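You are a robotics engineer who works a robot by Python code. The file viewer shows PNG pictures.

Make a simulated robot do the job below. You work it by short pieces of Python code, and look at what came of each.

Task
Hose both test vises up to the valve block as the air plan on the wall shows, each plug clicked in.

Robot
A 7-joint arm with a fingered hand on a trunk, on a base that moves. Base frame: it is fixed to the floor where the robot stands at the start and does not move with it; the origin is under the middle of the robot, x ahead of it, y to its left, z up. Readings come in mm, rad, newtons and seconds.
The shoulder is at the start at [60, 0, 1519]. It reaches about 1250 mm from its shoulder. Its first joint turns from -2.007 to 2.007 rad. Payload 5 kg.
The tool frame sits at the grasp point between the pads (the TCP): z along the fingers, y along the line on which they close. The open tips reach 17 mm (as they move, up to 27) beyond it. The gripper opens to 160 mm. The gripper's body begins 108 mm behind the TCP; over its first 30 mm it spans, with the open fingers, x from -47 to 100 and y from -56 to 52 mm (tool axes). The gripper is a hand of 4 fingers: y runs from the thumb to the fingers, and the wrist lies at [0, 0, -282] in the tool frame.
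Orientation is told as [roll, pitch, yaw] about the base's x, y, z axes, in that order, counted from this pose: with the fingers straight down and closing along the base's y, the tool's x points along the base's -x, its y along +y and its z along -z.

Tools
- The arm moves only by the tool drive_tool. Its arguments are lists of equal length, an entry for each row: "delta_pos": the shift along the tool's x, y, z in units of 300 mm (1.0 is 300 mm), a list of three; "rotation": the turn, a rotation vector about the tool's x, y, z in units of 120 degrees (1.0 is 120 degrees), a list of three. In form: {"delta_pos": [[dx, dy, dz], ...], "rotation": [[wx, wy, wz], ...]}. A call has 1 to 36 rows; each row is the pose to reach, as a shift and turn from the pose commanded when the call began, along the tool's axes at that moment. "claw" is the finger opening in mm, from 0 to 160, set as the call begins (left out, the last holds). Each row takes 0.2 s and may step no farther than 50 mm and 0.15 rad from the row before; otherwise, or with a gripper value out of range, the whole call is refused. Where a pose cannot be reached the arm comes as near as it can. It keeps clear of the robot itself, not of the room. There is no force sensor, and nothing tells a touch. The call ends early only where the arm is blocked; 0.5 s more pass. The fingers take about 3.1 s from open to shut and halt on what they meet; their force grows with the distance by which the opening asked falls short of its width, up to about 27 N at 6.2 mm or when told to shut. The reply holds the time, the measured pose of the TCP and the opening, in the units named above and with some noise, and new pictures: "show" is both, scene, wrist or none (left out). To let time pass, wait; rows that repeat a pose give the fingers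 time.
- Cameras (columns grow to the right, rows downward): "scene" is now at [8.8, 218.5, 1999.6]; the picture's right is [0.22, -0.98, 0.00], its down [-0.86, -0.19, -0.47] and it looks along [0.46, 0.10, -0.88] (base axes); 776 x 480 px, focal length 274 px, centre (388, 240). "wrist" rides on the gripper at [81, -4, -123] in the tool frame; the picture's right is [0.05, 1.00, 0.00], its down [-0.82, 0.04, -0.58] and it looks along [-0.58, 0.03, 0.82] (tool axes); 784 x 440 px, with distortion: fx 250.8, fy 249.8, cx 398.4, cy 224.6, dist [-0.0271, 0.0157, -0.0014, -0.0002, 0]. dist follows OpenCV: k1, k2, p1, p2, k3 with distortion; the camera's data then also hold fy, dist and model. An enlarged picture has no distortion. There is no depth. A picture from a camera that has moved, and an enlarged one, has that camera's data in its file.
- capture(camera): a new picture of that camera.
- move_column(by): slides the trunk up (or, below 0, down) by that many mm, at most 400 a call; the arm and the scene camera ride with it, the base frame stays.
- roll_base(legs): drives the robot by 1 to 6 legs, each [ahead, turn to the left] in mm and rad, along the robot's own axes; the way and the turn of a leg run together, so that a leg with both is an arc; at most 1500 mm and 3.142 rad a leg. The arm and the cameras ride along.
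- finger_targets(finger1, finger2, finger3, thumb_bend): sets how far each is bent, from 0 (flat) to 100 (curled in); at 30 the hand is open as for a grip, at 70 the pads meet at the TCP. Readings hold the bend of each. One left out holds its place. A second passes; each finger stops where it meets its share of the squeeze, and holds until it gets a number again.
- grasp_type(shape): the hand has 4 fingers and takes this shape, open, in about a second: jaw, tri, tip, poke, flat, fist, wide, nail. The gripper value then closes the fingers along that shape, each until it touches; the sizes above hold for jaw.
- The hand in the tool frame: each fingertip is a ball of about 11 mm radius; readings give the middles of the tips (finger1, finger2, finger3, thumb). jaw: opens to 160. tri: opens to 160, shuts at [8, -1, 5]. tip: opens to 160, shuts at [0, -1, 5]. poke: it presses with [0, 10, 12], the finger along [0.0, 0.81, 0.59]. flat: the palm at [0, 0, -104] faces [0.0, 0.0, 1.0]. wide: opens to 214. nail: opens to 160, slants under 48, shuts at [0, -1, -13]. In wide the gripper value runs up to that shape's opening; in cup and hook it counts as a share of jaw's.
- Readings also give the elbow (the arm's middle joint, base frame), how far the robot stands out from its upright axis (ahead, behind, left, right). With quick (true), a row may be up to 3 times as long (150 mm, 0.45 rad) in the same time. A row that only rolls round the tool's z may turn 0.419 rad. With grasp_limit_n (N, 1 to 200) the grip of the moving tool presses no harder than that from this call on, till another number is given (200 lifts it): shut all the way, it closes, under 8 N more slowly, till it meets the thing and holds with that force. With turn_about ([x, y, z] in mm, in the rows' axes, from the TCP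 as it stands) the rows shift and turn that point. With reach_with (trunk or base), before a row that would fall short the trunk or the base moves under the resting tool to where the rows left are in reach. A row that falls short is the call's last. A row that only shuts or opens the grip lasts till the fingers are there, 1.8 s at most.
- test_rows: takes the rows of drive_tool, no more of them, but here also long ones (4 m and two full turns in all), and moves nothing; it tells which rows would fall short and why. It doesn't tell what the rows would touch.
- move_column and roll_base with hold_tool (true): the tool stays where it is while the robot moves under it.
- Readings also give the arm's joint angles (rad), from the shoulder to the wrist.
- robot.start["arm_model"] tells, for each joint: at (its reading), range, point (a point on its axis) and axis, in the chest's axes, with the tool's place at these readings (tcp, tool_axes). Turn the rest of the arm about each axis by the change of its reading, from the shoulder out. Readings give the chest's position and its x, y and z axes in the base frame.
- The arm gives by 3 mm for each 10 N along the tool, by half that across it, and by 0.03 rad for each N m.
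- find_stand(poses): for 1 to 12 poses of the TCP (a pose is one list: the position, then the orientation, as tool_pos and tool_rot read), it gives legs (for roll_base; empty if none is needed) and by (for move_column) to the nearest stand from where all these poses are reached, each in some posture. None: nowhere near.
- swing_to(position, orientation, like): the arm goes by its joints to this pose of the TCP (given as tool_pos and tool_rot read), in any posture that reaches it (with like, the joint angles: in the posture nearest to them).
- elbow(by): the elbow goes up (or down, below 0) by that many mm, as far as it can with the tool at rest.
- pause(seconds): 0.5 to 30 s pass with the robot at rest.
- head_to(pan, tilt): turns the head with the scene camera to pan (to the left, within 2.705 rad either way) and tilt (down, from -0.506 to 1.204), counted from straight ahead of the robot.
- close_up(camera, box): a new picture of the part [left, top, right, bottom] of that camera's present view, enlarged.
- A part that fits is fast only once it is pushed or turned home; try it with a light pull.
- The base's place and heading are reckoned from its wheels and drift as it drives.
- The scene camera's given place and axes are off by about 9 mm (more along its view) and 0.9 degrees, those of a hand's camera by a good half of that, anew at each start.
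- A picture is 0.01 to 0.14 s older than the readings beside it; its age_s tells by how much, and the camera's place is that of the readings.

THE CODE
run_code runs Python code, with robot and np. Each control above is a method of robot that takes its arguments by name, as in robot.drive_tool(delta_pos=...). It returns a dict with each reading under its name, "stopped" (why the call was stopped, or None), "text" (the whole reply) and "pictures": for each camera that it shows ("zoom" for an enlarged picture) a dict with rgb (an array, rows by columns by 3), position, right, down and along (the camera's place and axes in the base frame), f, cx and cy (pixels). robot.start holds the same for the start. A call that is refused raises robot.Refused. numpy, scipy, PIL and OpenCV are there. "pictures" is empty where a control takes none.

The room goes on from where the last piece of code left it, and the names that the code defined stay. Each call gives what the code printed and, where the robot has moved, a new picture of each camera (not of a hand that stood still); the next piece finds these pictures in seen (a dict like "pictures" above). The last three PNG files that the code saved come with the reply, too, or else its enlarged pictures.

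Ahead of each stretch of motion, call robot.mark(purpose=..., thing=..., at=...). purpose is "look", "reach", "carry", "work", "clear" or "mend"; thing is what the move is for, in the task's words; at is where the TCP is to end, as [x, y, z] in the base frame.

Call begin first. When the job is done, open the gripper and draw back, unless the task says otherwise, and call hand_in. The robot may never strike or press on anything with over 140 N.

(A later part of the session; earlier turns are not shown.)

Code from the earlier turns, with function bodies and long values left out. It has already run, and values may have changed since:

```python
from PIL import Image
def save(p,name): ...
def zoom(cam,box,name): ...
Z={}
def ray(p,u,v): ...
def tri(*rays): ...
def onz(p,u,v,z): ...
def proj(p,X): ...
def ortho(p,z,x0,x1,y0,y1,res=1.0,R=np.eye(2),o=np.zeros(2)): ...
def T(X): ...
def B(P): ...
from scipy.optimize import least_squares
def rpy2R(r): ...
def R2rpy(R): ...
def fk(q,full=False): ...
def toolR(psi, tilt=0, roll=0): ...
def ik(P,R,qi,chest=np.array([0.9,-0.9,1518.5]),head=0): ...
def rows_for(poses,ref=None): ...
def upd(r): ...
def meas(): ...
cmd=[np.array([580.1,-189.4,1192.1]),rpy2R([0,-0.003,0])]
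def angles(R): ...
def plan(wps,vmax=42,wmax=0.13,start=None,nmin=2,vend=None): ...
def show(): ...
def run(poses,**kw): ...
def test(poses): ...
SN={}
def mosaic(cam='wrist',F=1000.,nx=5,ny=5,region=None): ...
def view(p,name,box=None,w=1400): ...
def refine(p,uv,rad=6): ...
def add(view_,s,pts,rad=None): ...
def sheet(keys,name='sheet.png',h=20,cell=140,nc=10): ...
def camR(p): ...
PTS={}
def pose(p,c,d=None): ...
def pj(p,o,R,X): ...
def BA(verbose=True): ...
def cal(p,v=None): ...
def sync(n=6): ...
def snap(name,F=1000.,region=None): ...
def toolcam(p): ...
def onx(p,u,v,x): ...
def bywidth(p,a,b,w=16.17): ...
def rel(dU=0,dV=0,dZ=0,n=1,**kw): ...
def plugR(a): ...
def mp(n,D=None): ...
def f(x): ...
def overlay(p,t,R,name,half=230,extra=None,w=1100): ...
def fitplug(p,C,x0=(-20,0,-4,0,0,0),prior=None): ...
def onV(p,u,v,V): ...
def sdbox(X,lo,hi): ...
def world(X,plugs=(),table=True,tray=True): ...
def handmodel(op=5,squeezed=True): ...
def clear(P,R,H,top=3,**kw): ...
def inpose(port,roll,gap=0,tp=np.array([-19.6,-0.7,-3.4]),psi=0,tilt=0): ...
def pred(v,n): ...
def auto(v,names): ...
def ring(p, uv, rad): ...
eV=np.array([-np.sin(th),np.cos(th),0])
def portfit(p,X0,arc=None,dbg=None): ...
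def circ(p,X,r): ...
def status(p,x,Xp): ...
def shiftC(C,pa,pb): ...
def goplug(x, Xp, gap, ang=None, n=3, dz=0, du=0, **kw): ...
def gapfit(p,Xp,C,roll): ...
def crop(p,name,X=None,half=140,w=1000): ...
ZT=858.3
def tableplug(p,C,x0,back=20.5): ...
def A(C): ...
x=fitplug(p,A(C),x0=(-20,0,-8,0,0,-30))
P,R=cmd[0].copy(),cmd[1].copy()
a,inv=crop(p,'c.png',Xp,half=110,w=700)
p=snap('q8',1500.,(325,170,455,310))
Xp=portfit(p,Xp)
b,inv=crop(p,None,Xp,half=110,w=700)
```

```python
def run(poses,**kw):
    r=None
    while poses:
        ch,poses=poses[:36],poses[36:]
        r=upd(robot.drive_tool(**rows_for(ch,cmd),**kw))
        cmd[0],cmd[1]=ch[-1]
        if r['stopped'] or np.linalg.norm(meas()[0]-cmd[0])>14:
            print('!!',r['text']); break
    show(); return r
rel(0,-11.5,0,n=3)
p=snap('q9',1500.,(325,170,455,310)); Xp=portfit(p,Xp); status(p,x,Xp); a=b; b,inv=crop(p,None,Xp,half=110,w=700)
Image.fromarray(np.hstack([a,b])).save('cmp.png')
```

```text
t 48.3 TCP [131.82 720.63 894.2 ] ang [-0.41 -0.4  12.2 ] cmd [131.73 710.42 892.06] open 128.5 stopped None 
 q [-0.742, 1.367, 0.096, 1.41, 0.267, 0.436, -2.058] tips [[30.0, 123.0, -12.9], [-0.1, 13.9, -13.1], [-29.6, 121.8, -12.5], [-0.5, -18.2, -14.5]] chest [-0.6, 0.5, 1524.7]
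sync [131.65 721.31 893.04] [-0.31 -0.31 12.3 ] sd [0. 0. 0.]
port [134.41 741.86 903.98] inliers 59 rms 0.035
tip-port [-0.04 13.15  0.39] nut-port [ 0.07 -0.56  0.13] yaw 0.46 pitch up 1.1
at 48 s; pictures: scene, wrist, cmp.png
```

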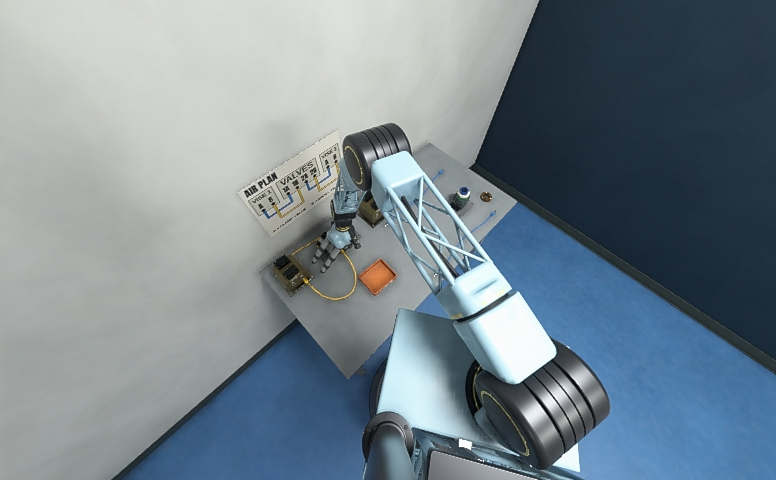

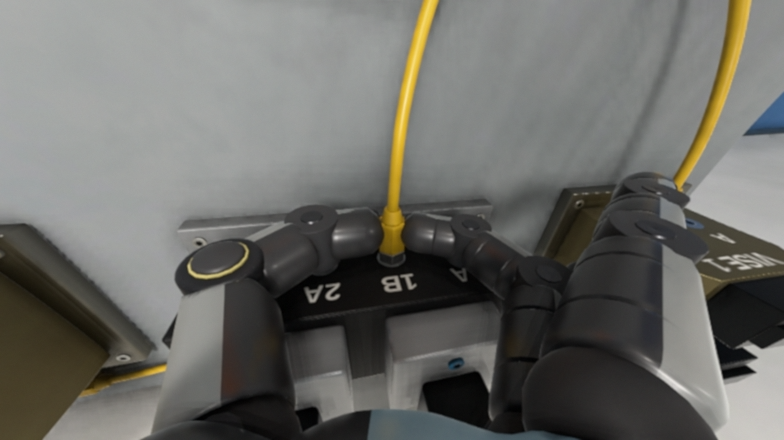

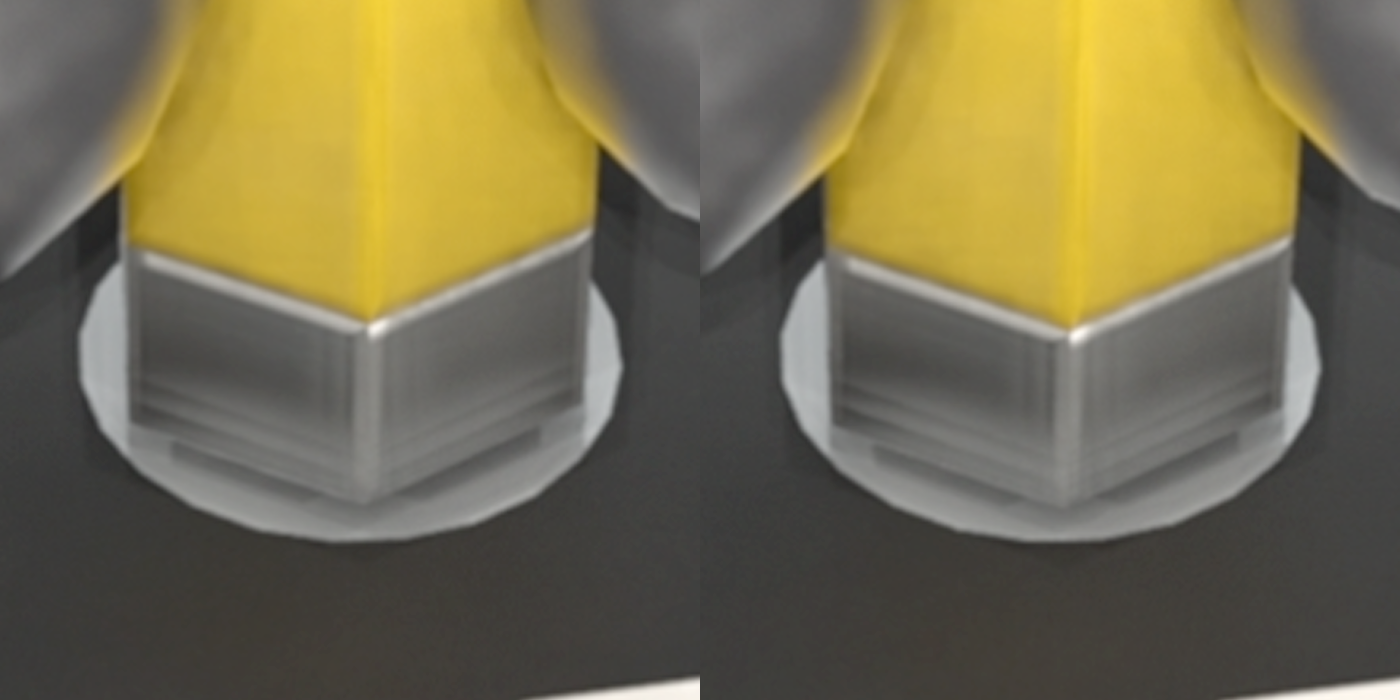

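```python
rel(0,-1.8,0,n=1)
p=snap('q10',1500.,(325,170,455,310)); Xp=portfit(p,Xp); status(p,x,Xp); a=b; b,inv=crop(p,None,Xp,half=110,w=700)
Image.fromarray(np.hstack([a,b])).save('cmp.png')
```

```text
t 48.7 TCP [132.17 720.26 894.3 ] ang [-0.41 -0.46 12.2 ] cmd [131.65 719.51 893.04] open 128.5 stopped None 
 q [-0.742, 1.367, 0.096, 1.412, 0.267, 0.436, -2.058] tips [[30.0, 123.0, -12.9], [-0.1, 13.9, -13.1], [-29.6, 121.8, -12.5], [-0.5, -18.2, -14.5]] chest [-0.5, 0.8, 1524.7]
sync [131.93 721.06 893.2 ] [-0.29 -0.33 12.28] sd [0. 0. 0.]
port [134.56 741.88 903.98] inliers 59 rms 0.033
tip-port [ 0.09 12.9   0.54] nut-port [ 0.2  -0.81  0.28] yaw 0.48 pitch up 1.08
at 49 s; pictures: scene, wrist, cmp.png
```

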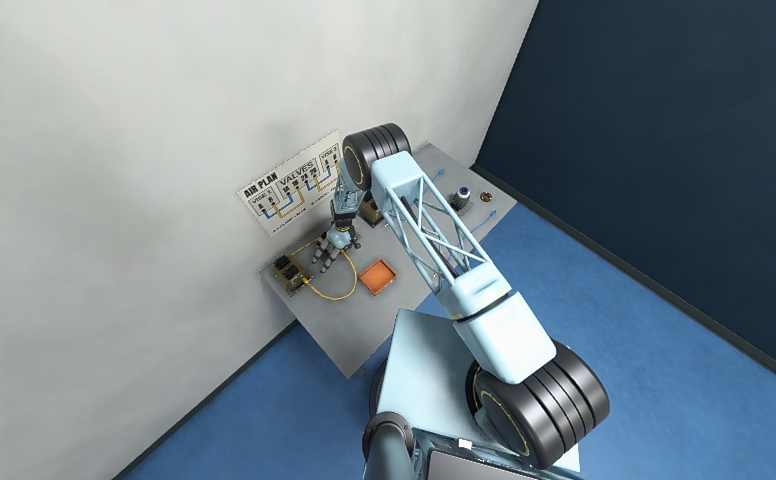

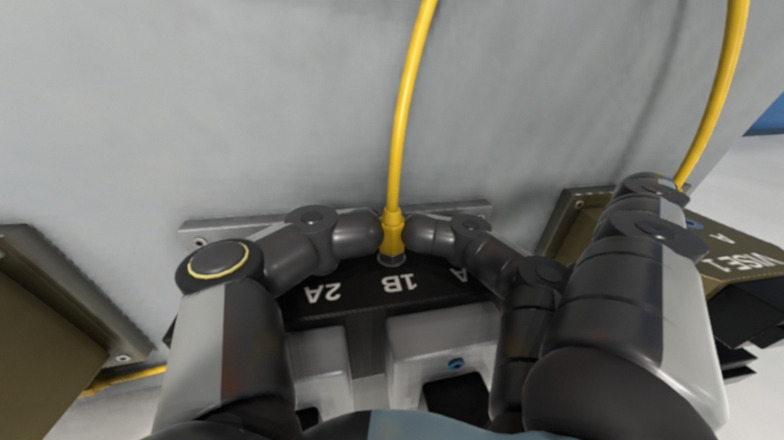

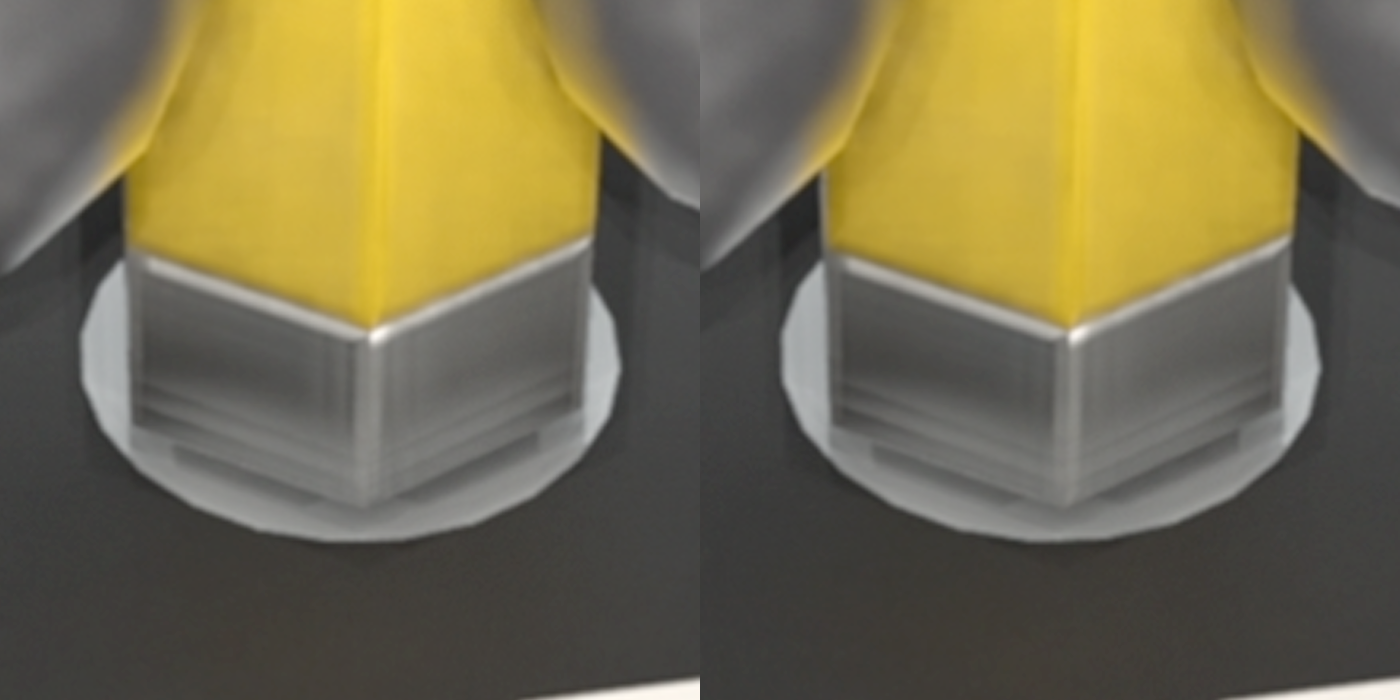

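```python
robot.mark(purpose='clear',thing='yellow plug in valve port 1B',at=[float(v) for v in B([135,700,950])])
rel(claw=21); sync(1); g=T(cmd[0])
s0=cal(SN['s0']); print(T(onz(s0,918/.97765,732/.97765,ZT+7)),T(onz(s0,950/.97765,701/.97765,ZT+7)))
ps=plan([([g[0]+3,g[1]-6,g[2]+24],(0,0,11)),([200,640,965],(12,0,4)),([350,420,950],(75,0,0)),([378,358,903],(90,0,0))],vmax=44,wmax=0.14)
test(ps); print(min(clear(P,R,handmodel(21,False),plugs=['v1B','p1B'])[0] for P,R in ps))
robot.mark(purpose='reach',thing='plug of the front blue hose',at=[float(v) for v in B([378,358,857])])
run(ps)
p=snap('r1',1500.,(325,130,455,280)); print(view(p,'q.png',w=p['rgb'].shape[1]))
Z['m']=zoom('scene',[265,225,405,335],'m.png')
```

```text
t 50.2 TCP [132.15 715.41 893.4 ] ang [-0.41 -0.4  12.32] cmd [131.93 721.06 893.2 ] open 20.6 stopped None 
 q [-0.738, 1.365, 0.098, 1.422, 0.267, 0.429, -2.059] tips [[30.0, 123.0, -12.9], [0.5, 19.7, -12.1], [-29.8, 123.2, -14.1], [0.1, -23.4, -13.7]] chest [-0.8, -0.0, 1524.8]
sync [132.41 714.34 892.41] [-0.39 -0.49 12.34] sd [0. 0. 0.]
[345.53 357.4  865.3 ] [387.88 356.35 865.3 ]
15 every row is in reach
fingertips at the last pose, as now bent (base frame): [[470.0, -17.0, 922.0], [499.0, 86.0, 920.0], [418.0, 14.0, 922.0], [522.0, 122.0, 922.0]]
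(10.8, 'thumb', 'plugp1B')
t 53.8 TCP [377.57 357.38 907.6 ] ang [89.83 -0.17  0.46] cmd [378. 358. 903.] open 21.2 stopped None 
 q [-0.557, 1.278, -0.321, 2.054, -1.072, -0.347, -2.648] tips [[30.6, 125.1, -15.4], [-0.6, 20.1, -11.9], [-29.6, 124.6, -14.9], [0.1, -23.4, -13.7]] chest [0.1, -0.0, 1525.0]
sync [377.38 358.55 906.27] [89.94 -0.03  0.28] sd [0. 0. 0.]
1.0
at 54 s; pictures: scene, wrist, q.png, m.png
```

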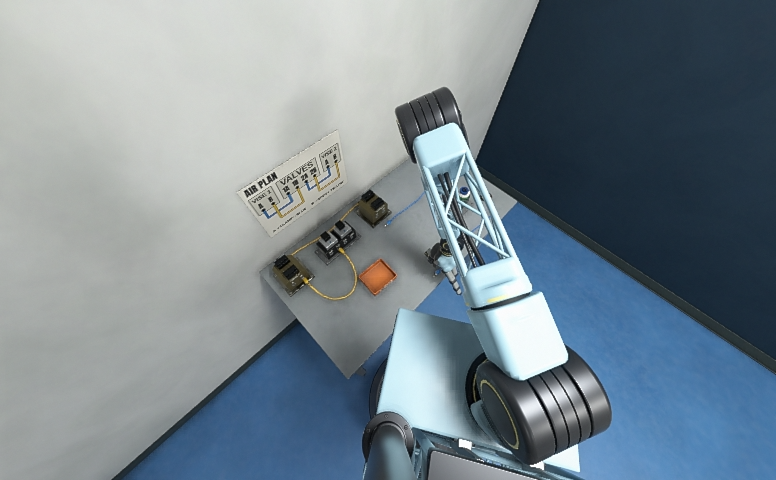

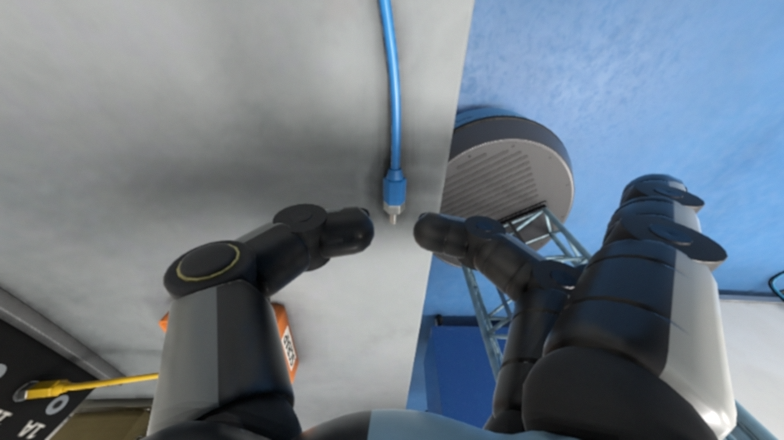

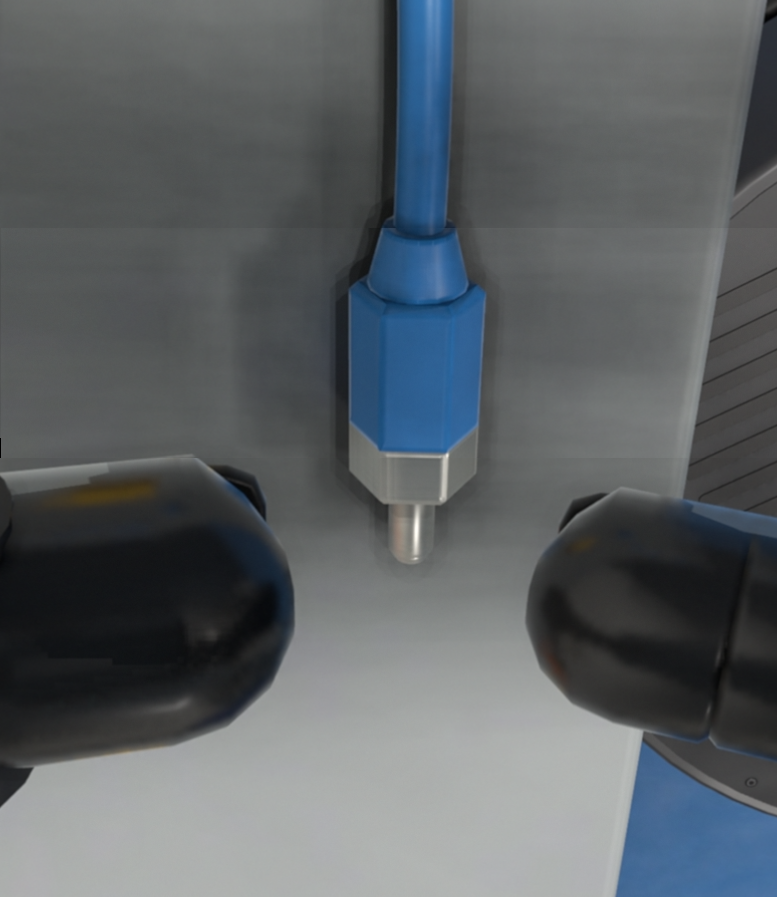

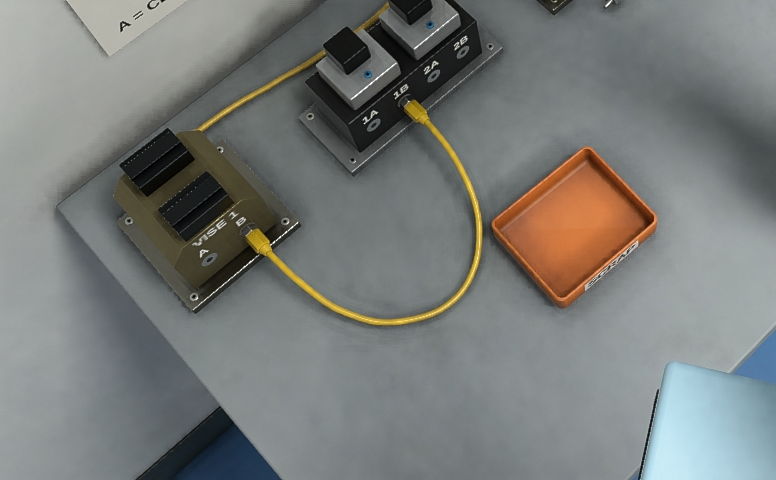

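```python
C=A(dict(rL=(349,290),rR=(486,292),nL=(350,421),nTL=(380,451),nTR=(448,452),nR=(478,425),fL=(350,470),fTL=(380,503),fTR=(446,504),fR=(476,473),tip=(411,541)))
x=fitplug(p,C,x0=(-20,0,38,0,0,0)); G,psi,x=tableplug(p,C,x)
def descend(G,psi,claw=24.5,dz=-9.0):
    z=G[2]+dz
    run(plan([([G[0],G[1],z+20],(psi,0,0)),([G[0],G[1],z],(psi,0,0))],vmax=12),claw=claw)
descend(G,psi)
rel(claw=0,grasp_limit_n=6)
p=snap('r2',1500.,(325,170,455,310)); print(view(p,'q.png',w=p['rgb'].shape[1]))
```

```text
plug [-17.71   0.69  39.56  -1.19  -0.64   0.72] sd [0.26 0.04 0.41 0.14 0.34 0.36] rms 0.6758024099694216
grasp [379.82 358.08 866.27] psi 91.1 roll 0.7 pitch -0.3
t 55.2 TCP [378.98 358.14 858.8 ] ang [90.92 -0.06  0.29] cmd [379.82 358.08 857.27] open 24.1 stopped None 
 q [-0.585, 1.395, -0.346, 1.972, -1.033, -0.396, -2.651] tips [[30.6, 125.1, -15.4], [0.4, 22.9, -12.4], [-29.6, 124.6, -14.9], [-0.3, -25.0, -14.0]] chest [0.5, 0.7, 1524.8]
t 56.8 TCP [379.53 358.02 859.3 ] ang [90.92 -0.06  0.29] cmd [379.82 358.08 857.27] open 10.2 stopped None 
 q [-0.586, 1.393, -0.347, 1.974, -1.03, -0.398, -2.653] tips [[30.0, 111.1, -4.6], [-0.2, 13.0, -13.3], [-30.6, 110.3, -3.4], [-0.9, -18.2, -14.7]] chest [-0.4, 0.1, 1526.1]
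sync [379.08 357.04 858.03] [90.99 -0.06  0.19] sd [0. 0. 0.]
1.0
at 57 s; pictures: scene, wrist, q.png
```

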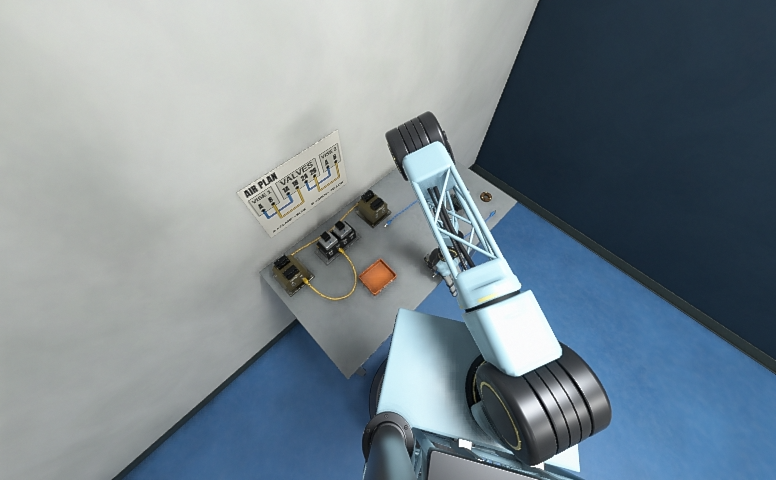

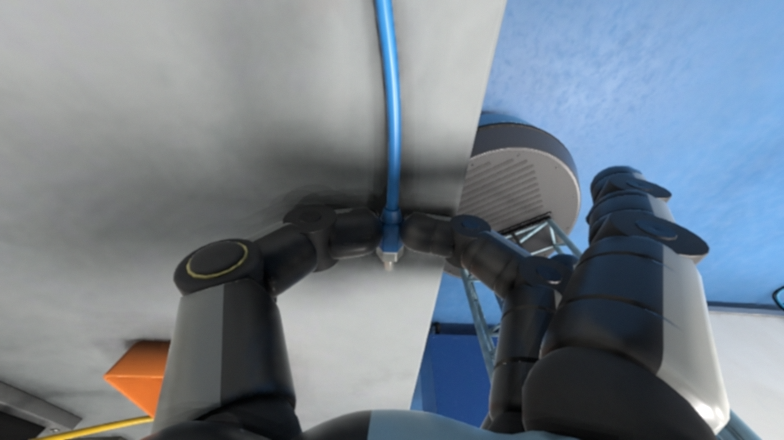

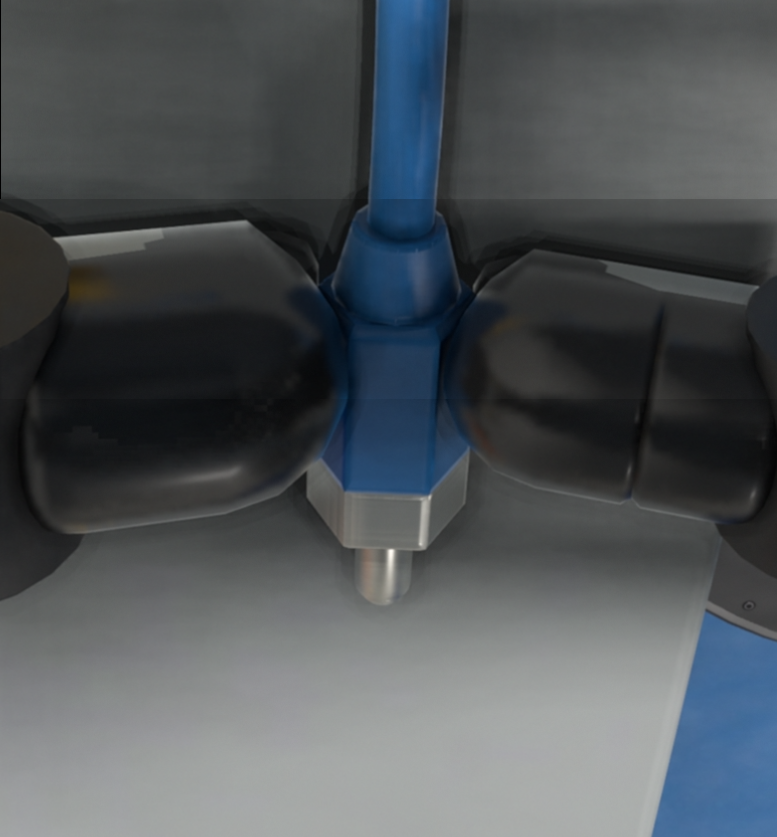

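```python
robot.mark(purpose='carry',thing='blue hose plug to vise 1 port A',at=[float(v) for v in B([-108,721,900])])
def lift():
    P,R=cmd[0].copy(),cmd[1].copy()
    run([(P+[0,0,z],R) for z in (0,3,10,18,26,36,46)],claw=0,grasp_limit_n=20)
lift()
p=snap('r3',1500.,(325,170,455,310)); print(view(p,'q.png',w=p['rgb'].shape[1]))
for roll in (-10,-13,-16,-20):
    print(roll,clear(*inpose('v1A',roll,1,tp=np.array([-20,-.7,-4.4])),handmodel(5,False),plugs=['v1B']),clear(*inpose('v1A',roll,1,tp=np.array([-20,-.7,-4.4])),handmodel(21,False),plugs=['v1B']))
```

```text
t 58.7 TCP [379.75 357.1  904.  ] ang [90.92 -0.06  0.17] cmd [379.08 357.04 904.03] open 5.0 stopped None 
 q [-0.585, 1.299, -0.356, 2.051, -1.08, -0.386, -2.635] tips [[30.3, 104.9, -1.0], [0.0, 12.8, -12.5], [-29.9, 105.0, -0.8], [0.0, -16.1, -13.0]] chest [-0.3, 0.1, 1526.1]
sync [378.74 358.06 903.32] [90.87 -0.13  0.16] sd [0. 0. 0.]
1.0
-10 [(5.5, 'thumb', 'v1body'), (5.8, 'thumb', 'plugv1B'), (5.9, 'thumb', 'v1jaw')] [(3.0, 'thumb', 'plugv1B'), (5.6, 'thumb', 'v1body'), (5.9, 'thumb', 'v1jaw')]
-13 [(5.7, 'thumb', 'v1body'), (5.9, 'thumb', 'v1jaw'), (7.7, 'thumb', 'plugv1B')] [(4.9, 'thumb', 'plugv1B'), (5.7, 'thumb', 'v1body'), (6.0, 'thumb', 'v1jaw')]
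-16 [(5.8, 'thumb', 'v1body'), (6.0, 'thumb', 'v1jaw'), (9.6, 'thumb', 'plugv1B')] [(5.9, 'thumb', 'v1body'), (6.1, 'thumb', 'v1jaw'), (6.8, 'thumb', 'plugv1B')]
-20 [(5.9, 'thumb', 'v1body'), (6.1, 'thumb', 'v1jaw'), (10.0, 'f2', 'v1body')] [(6.1, 'thumb', 'v1body'), (6.2, 'thumb', 'v1jaw'), (9.1, 'thumb', 'plugv1B')]
at 59 s; pictures: scene, wrist, q.png
```

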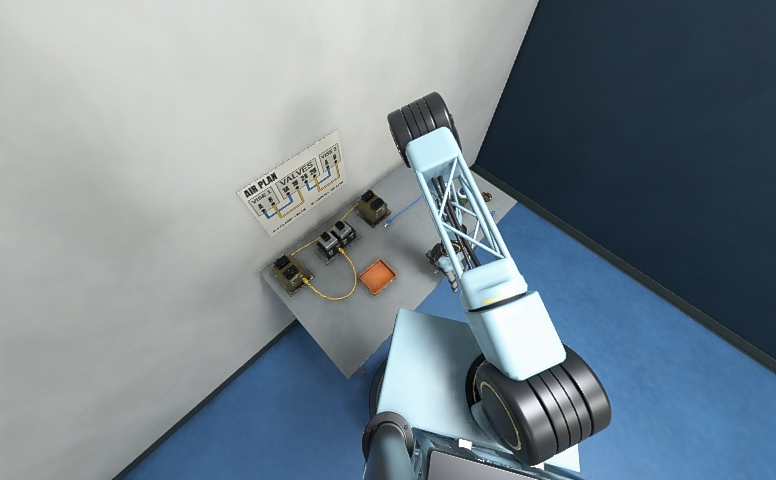

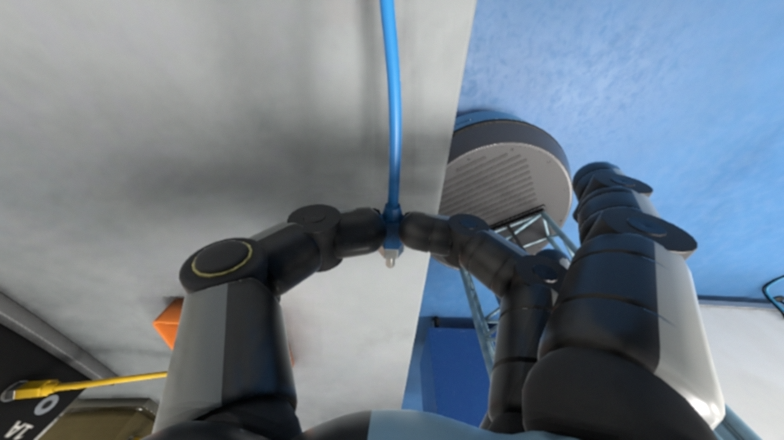

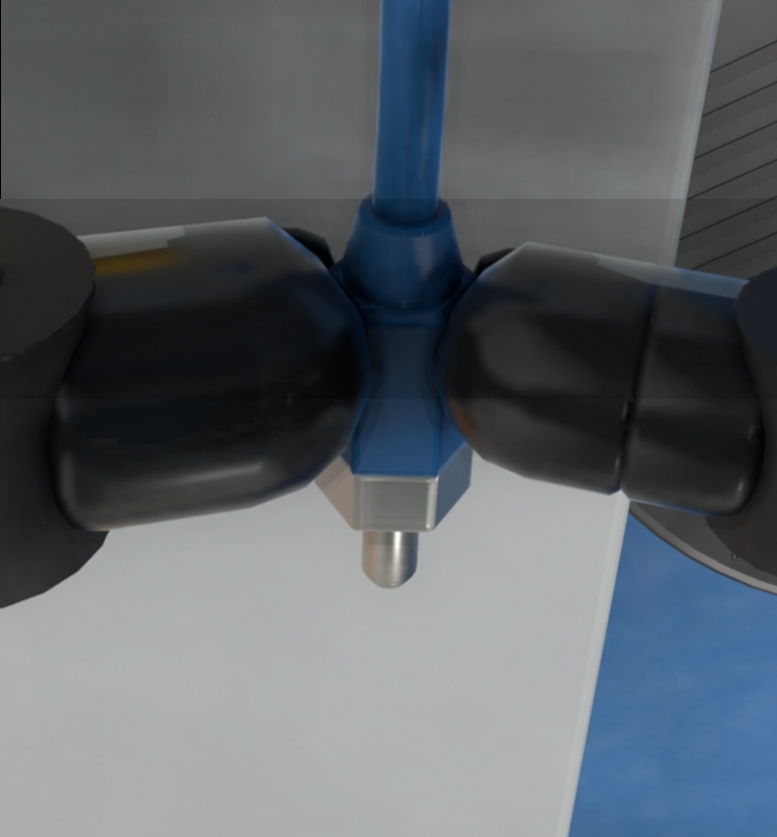

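```python
Pg,Rg=inpose('v1A',-13,gap=30,tp=np.array([-21.5,-0.7,-4.4])); g=T(Pg); print(g)
ps=plan([([260,415,940],(85,0,0)),([60,435,945],(85,0,0)),([-120,500,945],(45,0,-3)),([-135,610,925],(5,0,-11)),(g,(0,0,-13))],vmax=38,wmax=0.11)
test(ps); print(min(clear(P,R,handmodel(5,True),plugs=['v1B','p1B'])[0] for P,R in ps))
run(ps)
p=snap('r4',1500.,(325,170,455,310)); print(view(p,'q.png',w=p['rgb'].shape[1]))
```

```text
[-108.33  689.1   899.56]
27 every row is in reach
fingertips at the last pose, as now bent (base frame): [[169.0, 668.0, 879.0], [259.0, 647.0, 911.0], [201.0, 719.0, 879.0], [283.0, 632.0, 919.0]]
(11.6, 'thumb', 'plugv1B')
t 64.7 TCP [-106.94  684.92  902.  ] ang [  0.51   0.34 -13.12] cmd [-108.33  689.1   899.56] open 3.5 stopped None 
 q [-1.604, 1.384, -0.37, 1.471, 0.386, 0.436, -1.438] tips [[29.3, 94.7, 4.9], [0.0, 11.7, -10.6], [-30.4, 95.2, 5.7], [0.0, -16.1, -13.0]] chest [-0.2, 0.1, 1521.1]
sync [-107.84  686.09  900.09] [  0.55   0.35 -13.1 ] sd [0. 0. 0.]
1.0
at 65 s; pictures: scene, wrist, q.png
```

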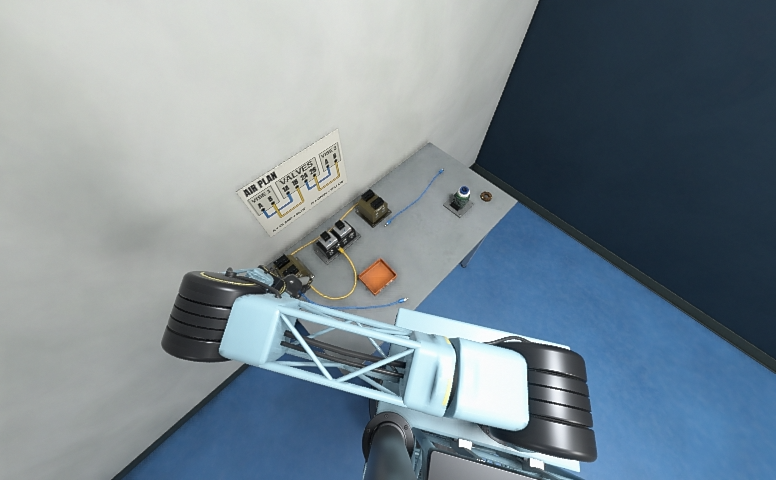

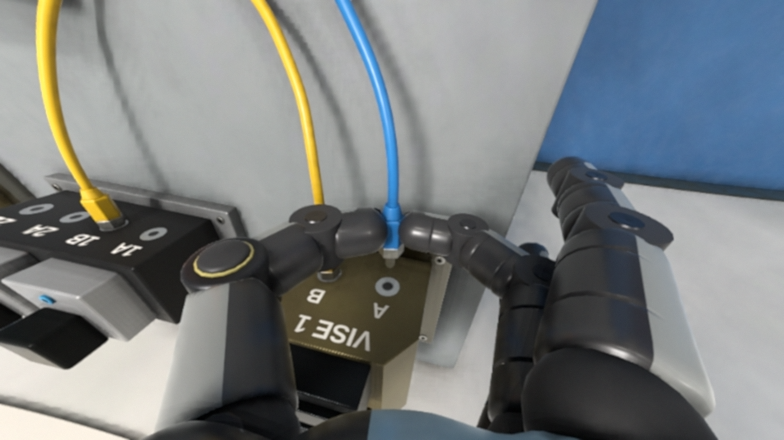

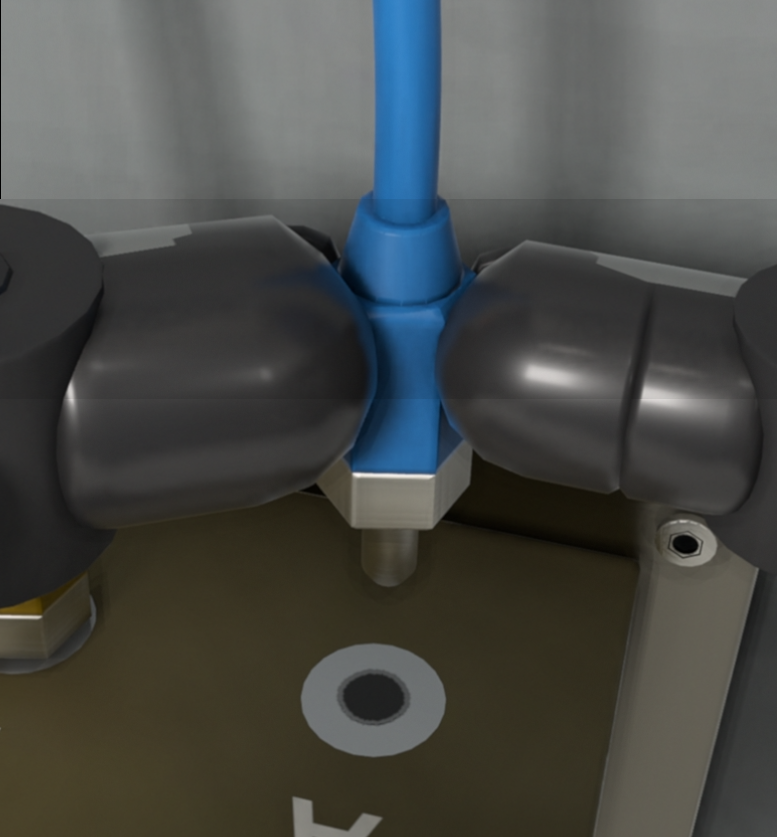

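```python
Xp=portfit(p,PTS['v1A'])
C=A(dict(rTL=(360,320),rTR=(446,323),nTL=(352,473),nTR=(437,474),fTL=(352,527),fTR=(432,529),fR=(470,479),tip=(389,560)))
def fitplug(p,C,x0=(-20,0,-4,0,0,0),zprior=None):
    tc=toolcam(p)
    def f(x):
        R=plugR(x[3:]); r=np.concatenate([proj(tc,x[:3]+R@mp(k))[0]-v for k,v in C.items()])
        return np.r_[r,(x[2]-zprior[0])/zprior[1]] if zprior else r
    so=least_squares(f,x0); sd=np.sqrt(np.diag(np.linalg.inv(so.jac.T@so.jac)))*max(0.7,np.sqrt(np.mean(so.fun**2)))
    print('plug',so.x,'sd',sd,'rms',np.sqrt(np.mean(so.fun**2)).round(2)); return so.x
fitplug(p,C); x=fitplug(p,C,zprior=(-4.45,0.3)); status(p,x,Xp)
goplug(x,Xp,15.7,(0,0.2,-13))
p=snap('r5',1500.,(325,170,455,310)); Xp=portfit(p,Xp); o,ax=status(p,x,Xp); overlay(p,x[:3],plugR(x[3:]),'ov.png',half=260,extra=[circ(p,Xp,8.5),circ(p,Xp,3.7)]);
```

```text
port [-107.56  741.29  904.89] inliers 90 rms 0.03
plug [-20.15  -0.8   -5.95   0.01   0.1    2.57] sd [0.89 0.09 0.96 0.24 0.55 0.74] rms 1.48
plug [-21.29  -0.77  -4.71  -0.02   0.66   2.49] sd [0.4  0.09 0.41 0.25 0.41 0.78] rms 1.52
tip-port [ -0.98 -20.22   0.33] nut-port [ -0.8  -33.94   0.09] yaw 0.72 pitch up 0.99
move [ 0.63 18.22 -0.21] [(21.1, 'thumb', 'v1body'), (21.5, 'thumb', 'v1jaw')]
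t 65.7 TCP [-108.09  703.32  902.7 ] ang [ -0.29  -0.06 -12.78] cmd [-107.21  704.32  899.88] open 3.5 stopped None 
 q [-1.585, 1.398, -0.375, 1.412, 0.379, 0.487, -1.426] tips [[29.3, 94.7, 4.9], [0.0, 11.7, -10.6], [-30.4, 95.2, 5.7], [0.0, -16.1, -13.0]] chest [-0.3, 0.2, 1521.1]
sync [-107.7   703.89  899.33] [ -0.42  -0.16 -12.76] sd [0. 0. 0.]
port [-107.75  740.47  902.88] inliers 78 rms 0.028
tip-port [-0.02 -1.56  1.26] nut-port [ -0.08 -15.28   1.15] yaw -0.25 pitch up 0.48
at 66 s; pictures: scene, wrist, ov.png
```

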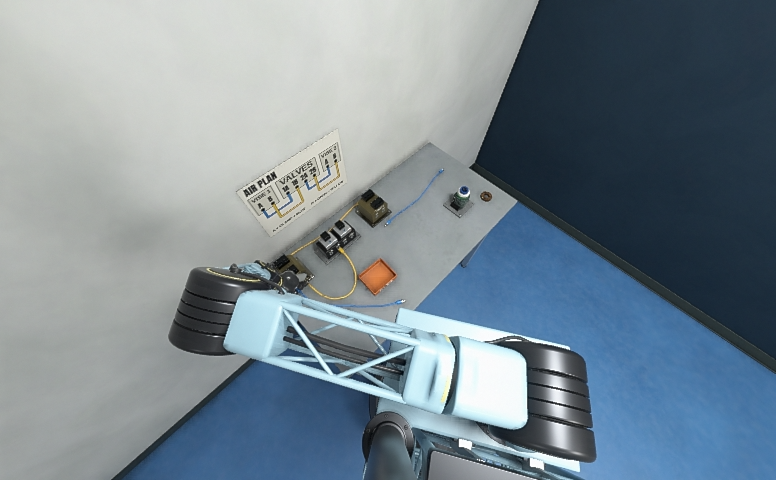

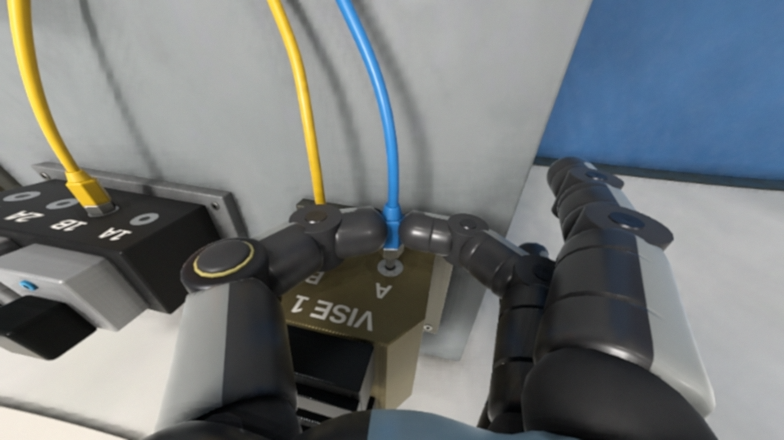

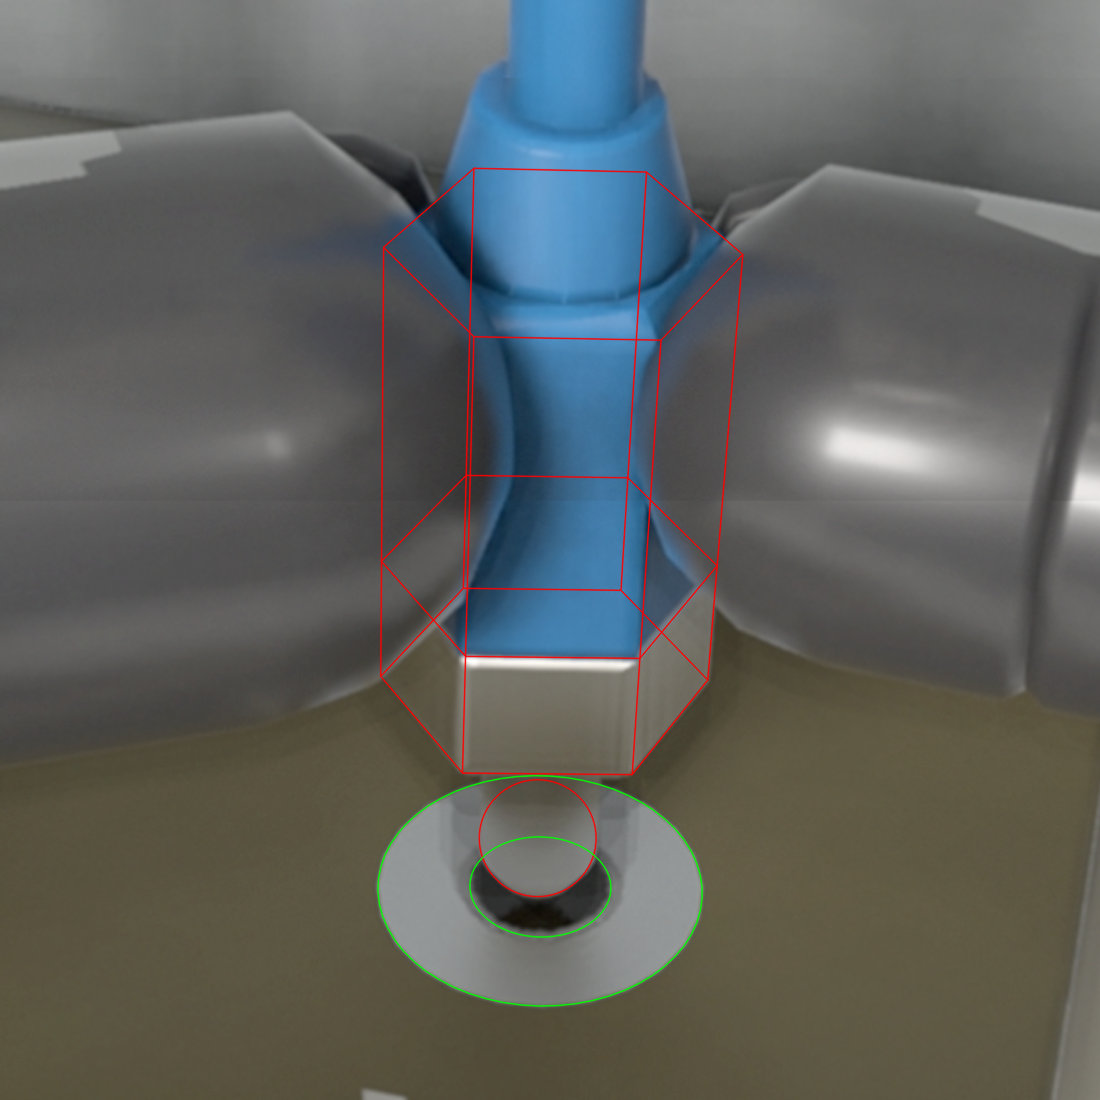

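```python
def push(o,ax,Xp,give=7.3,**kw):
    e=T(o+ax*12-Xp); gap=-T(o-Xp)[1]; L=gap+give-0.1
    P,R=cmd[0].copy(),cmd[1].copy()
    ds=np.r_[0.8,np.linspace(3,L,7)]; print('push',L,e)
    run([(P+B([-e[0],d,-e[2]]),R) for d in ds],**kw); return L
robot.mark(purpose='work',thing='push blue plug into vise 1 port A',at=[float(v) for v in cmd[0]+eV*15])
L=push(o,ax,Xp)
p=snap('r6',1500.,(325,170,455,310)); Xp=portfit(p,Xp); status(p,x,Xp); a,inv=crop(p,'c.png',Xp,half=110,w=700)
```

```text
push 22.480000494472563 [-0.03 -3.28  1.24]
t 67.7 TCP [-107.25  719.31  899.5 ] ang [ -0.69  -0.23 -12.78] cmd [-107.66  726.37  898.08] open 3.5 stopped None 
 q [-1.569, 1.421, -0.38, 1.347, 0.367, 0.529, -1.414] tips [[29.3, 94.7, 4.9], [0.0, 11.7, -10.6], [-30.4, 95.2, 5.7], [0.0, -16.1, -13.0]] chest [-1.3, -1.1, 1521.4]
sync [-107.39  721.34  898.37] [ -0.68  -0.14 -12.78] sd [0. 0. 0.]
port [-107.33  742.34  903.59] inliers 49 rms 0.037
tip-port [ 0.02 14.02 -0.4 ] nut-port [-0.11  0.3  -0.52] yaw -0.51 pitch up 0.5
at 68 s; pictures: scene, wrist, c.png
```

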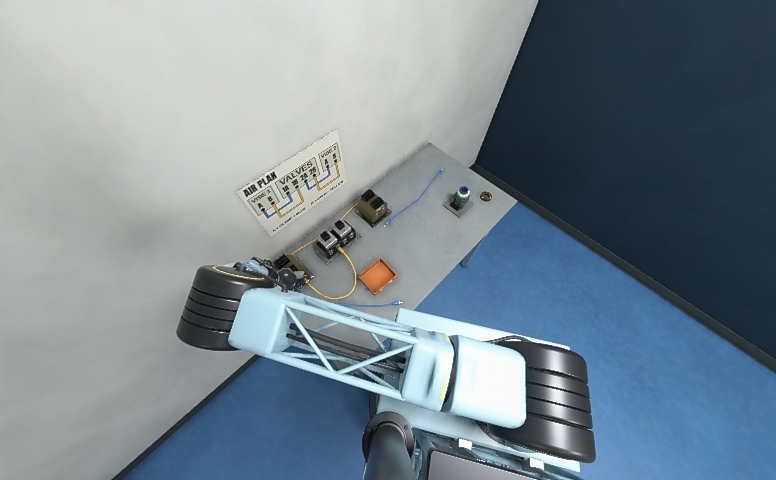

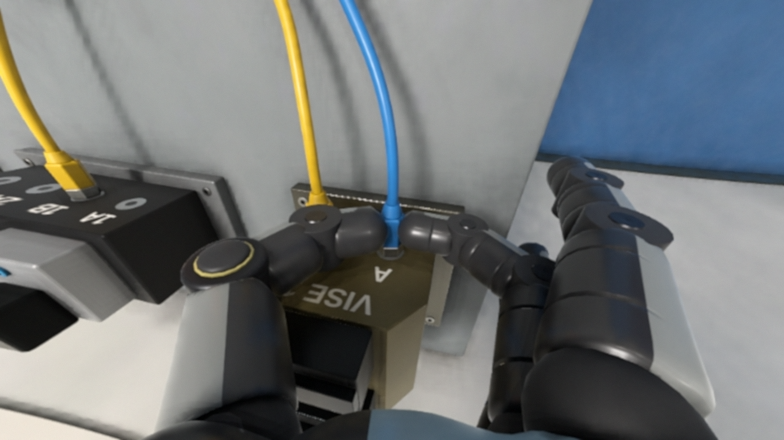

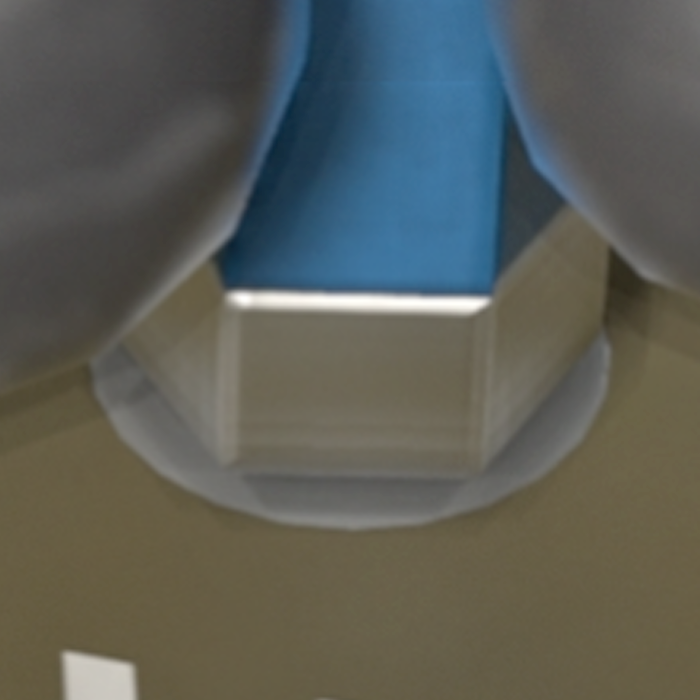

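```python
rel(0,-11.3,0,n=3)
p=snap('r7',1500.,(325,170,455,310)); Xp=portfit(p,Xp); status(p,x,Xp); b,inv=crop(p,None,Xp,half=110,w=700)
Image.fromarray(np.hstack([a,b])).save('cmp.png')
Z['n']=zoom('scene',[345,275,420,322],'n.png')
```

```text
t 68.6 TCP [-107.25  719.31  901.6 ] ang [ -0.52   0.11 -12.72] cmd [-107.39  710.04  898.37] open 3.0 stopped None 
 q [-1.571, 1.412, -0.377, 1.365, 0.365, 0.511, -1.414] tips [[29.3, 94.7, 4.9], [0.0, 11.7, -10.6], [-30.4, 95.2, 5.7], [0.0, -16.1, -13.0]] chest [1.5, 1.4, 1521.6]
sync [-109.22  720.44  897.99] [ -0.47   0.1  -12.73] sd [0. 0. 0.]
port [-109.39  741.55  902.54] inliers 49 rms 0.042
tip-port [ 0.13 13.9   0.42] nut-port [0.06 0.18 0.24] yaw -0.3 pitch up 0.74
at 69 s; pictures: scene, wrist, cmp.png, n.png
```

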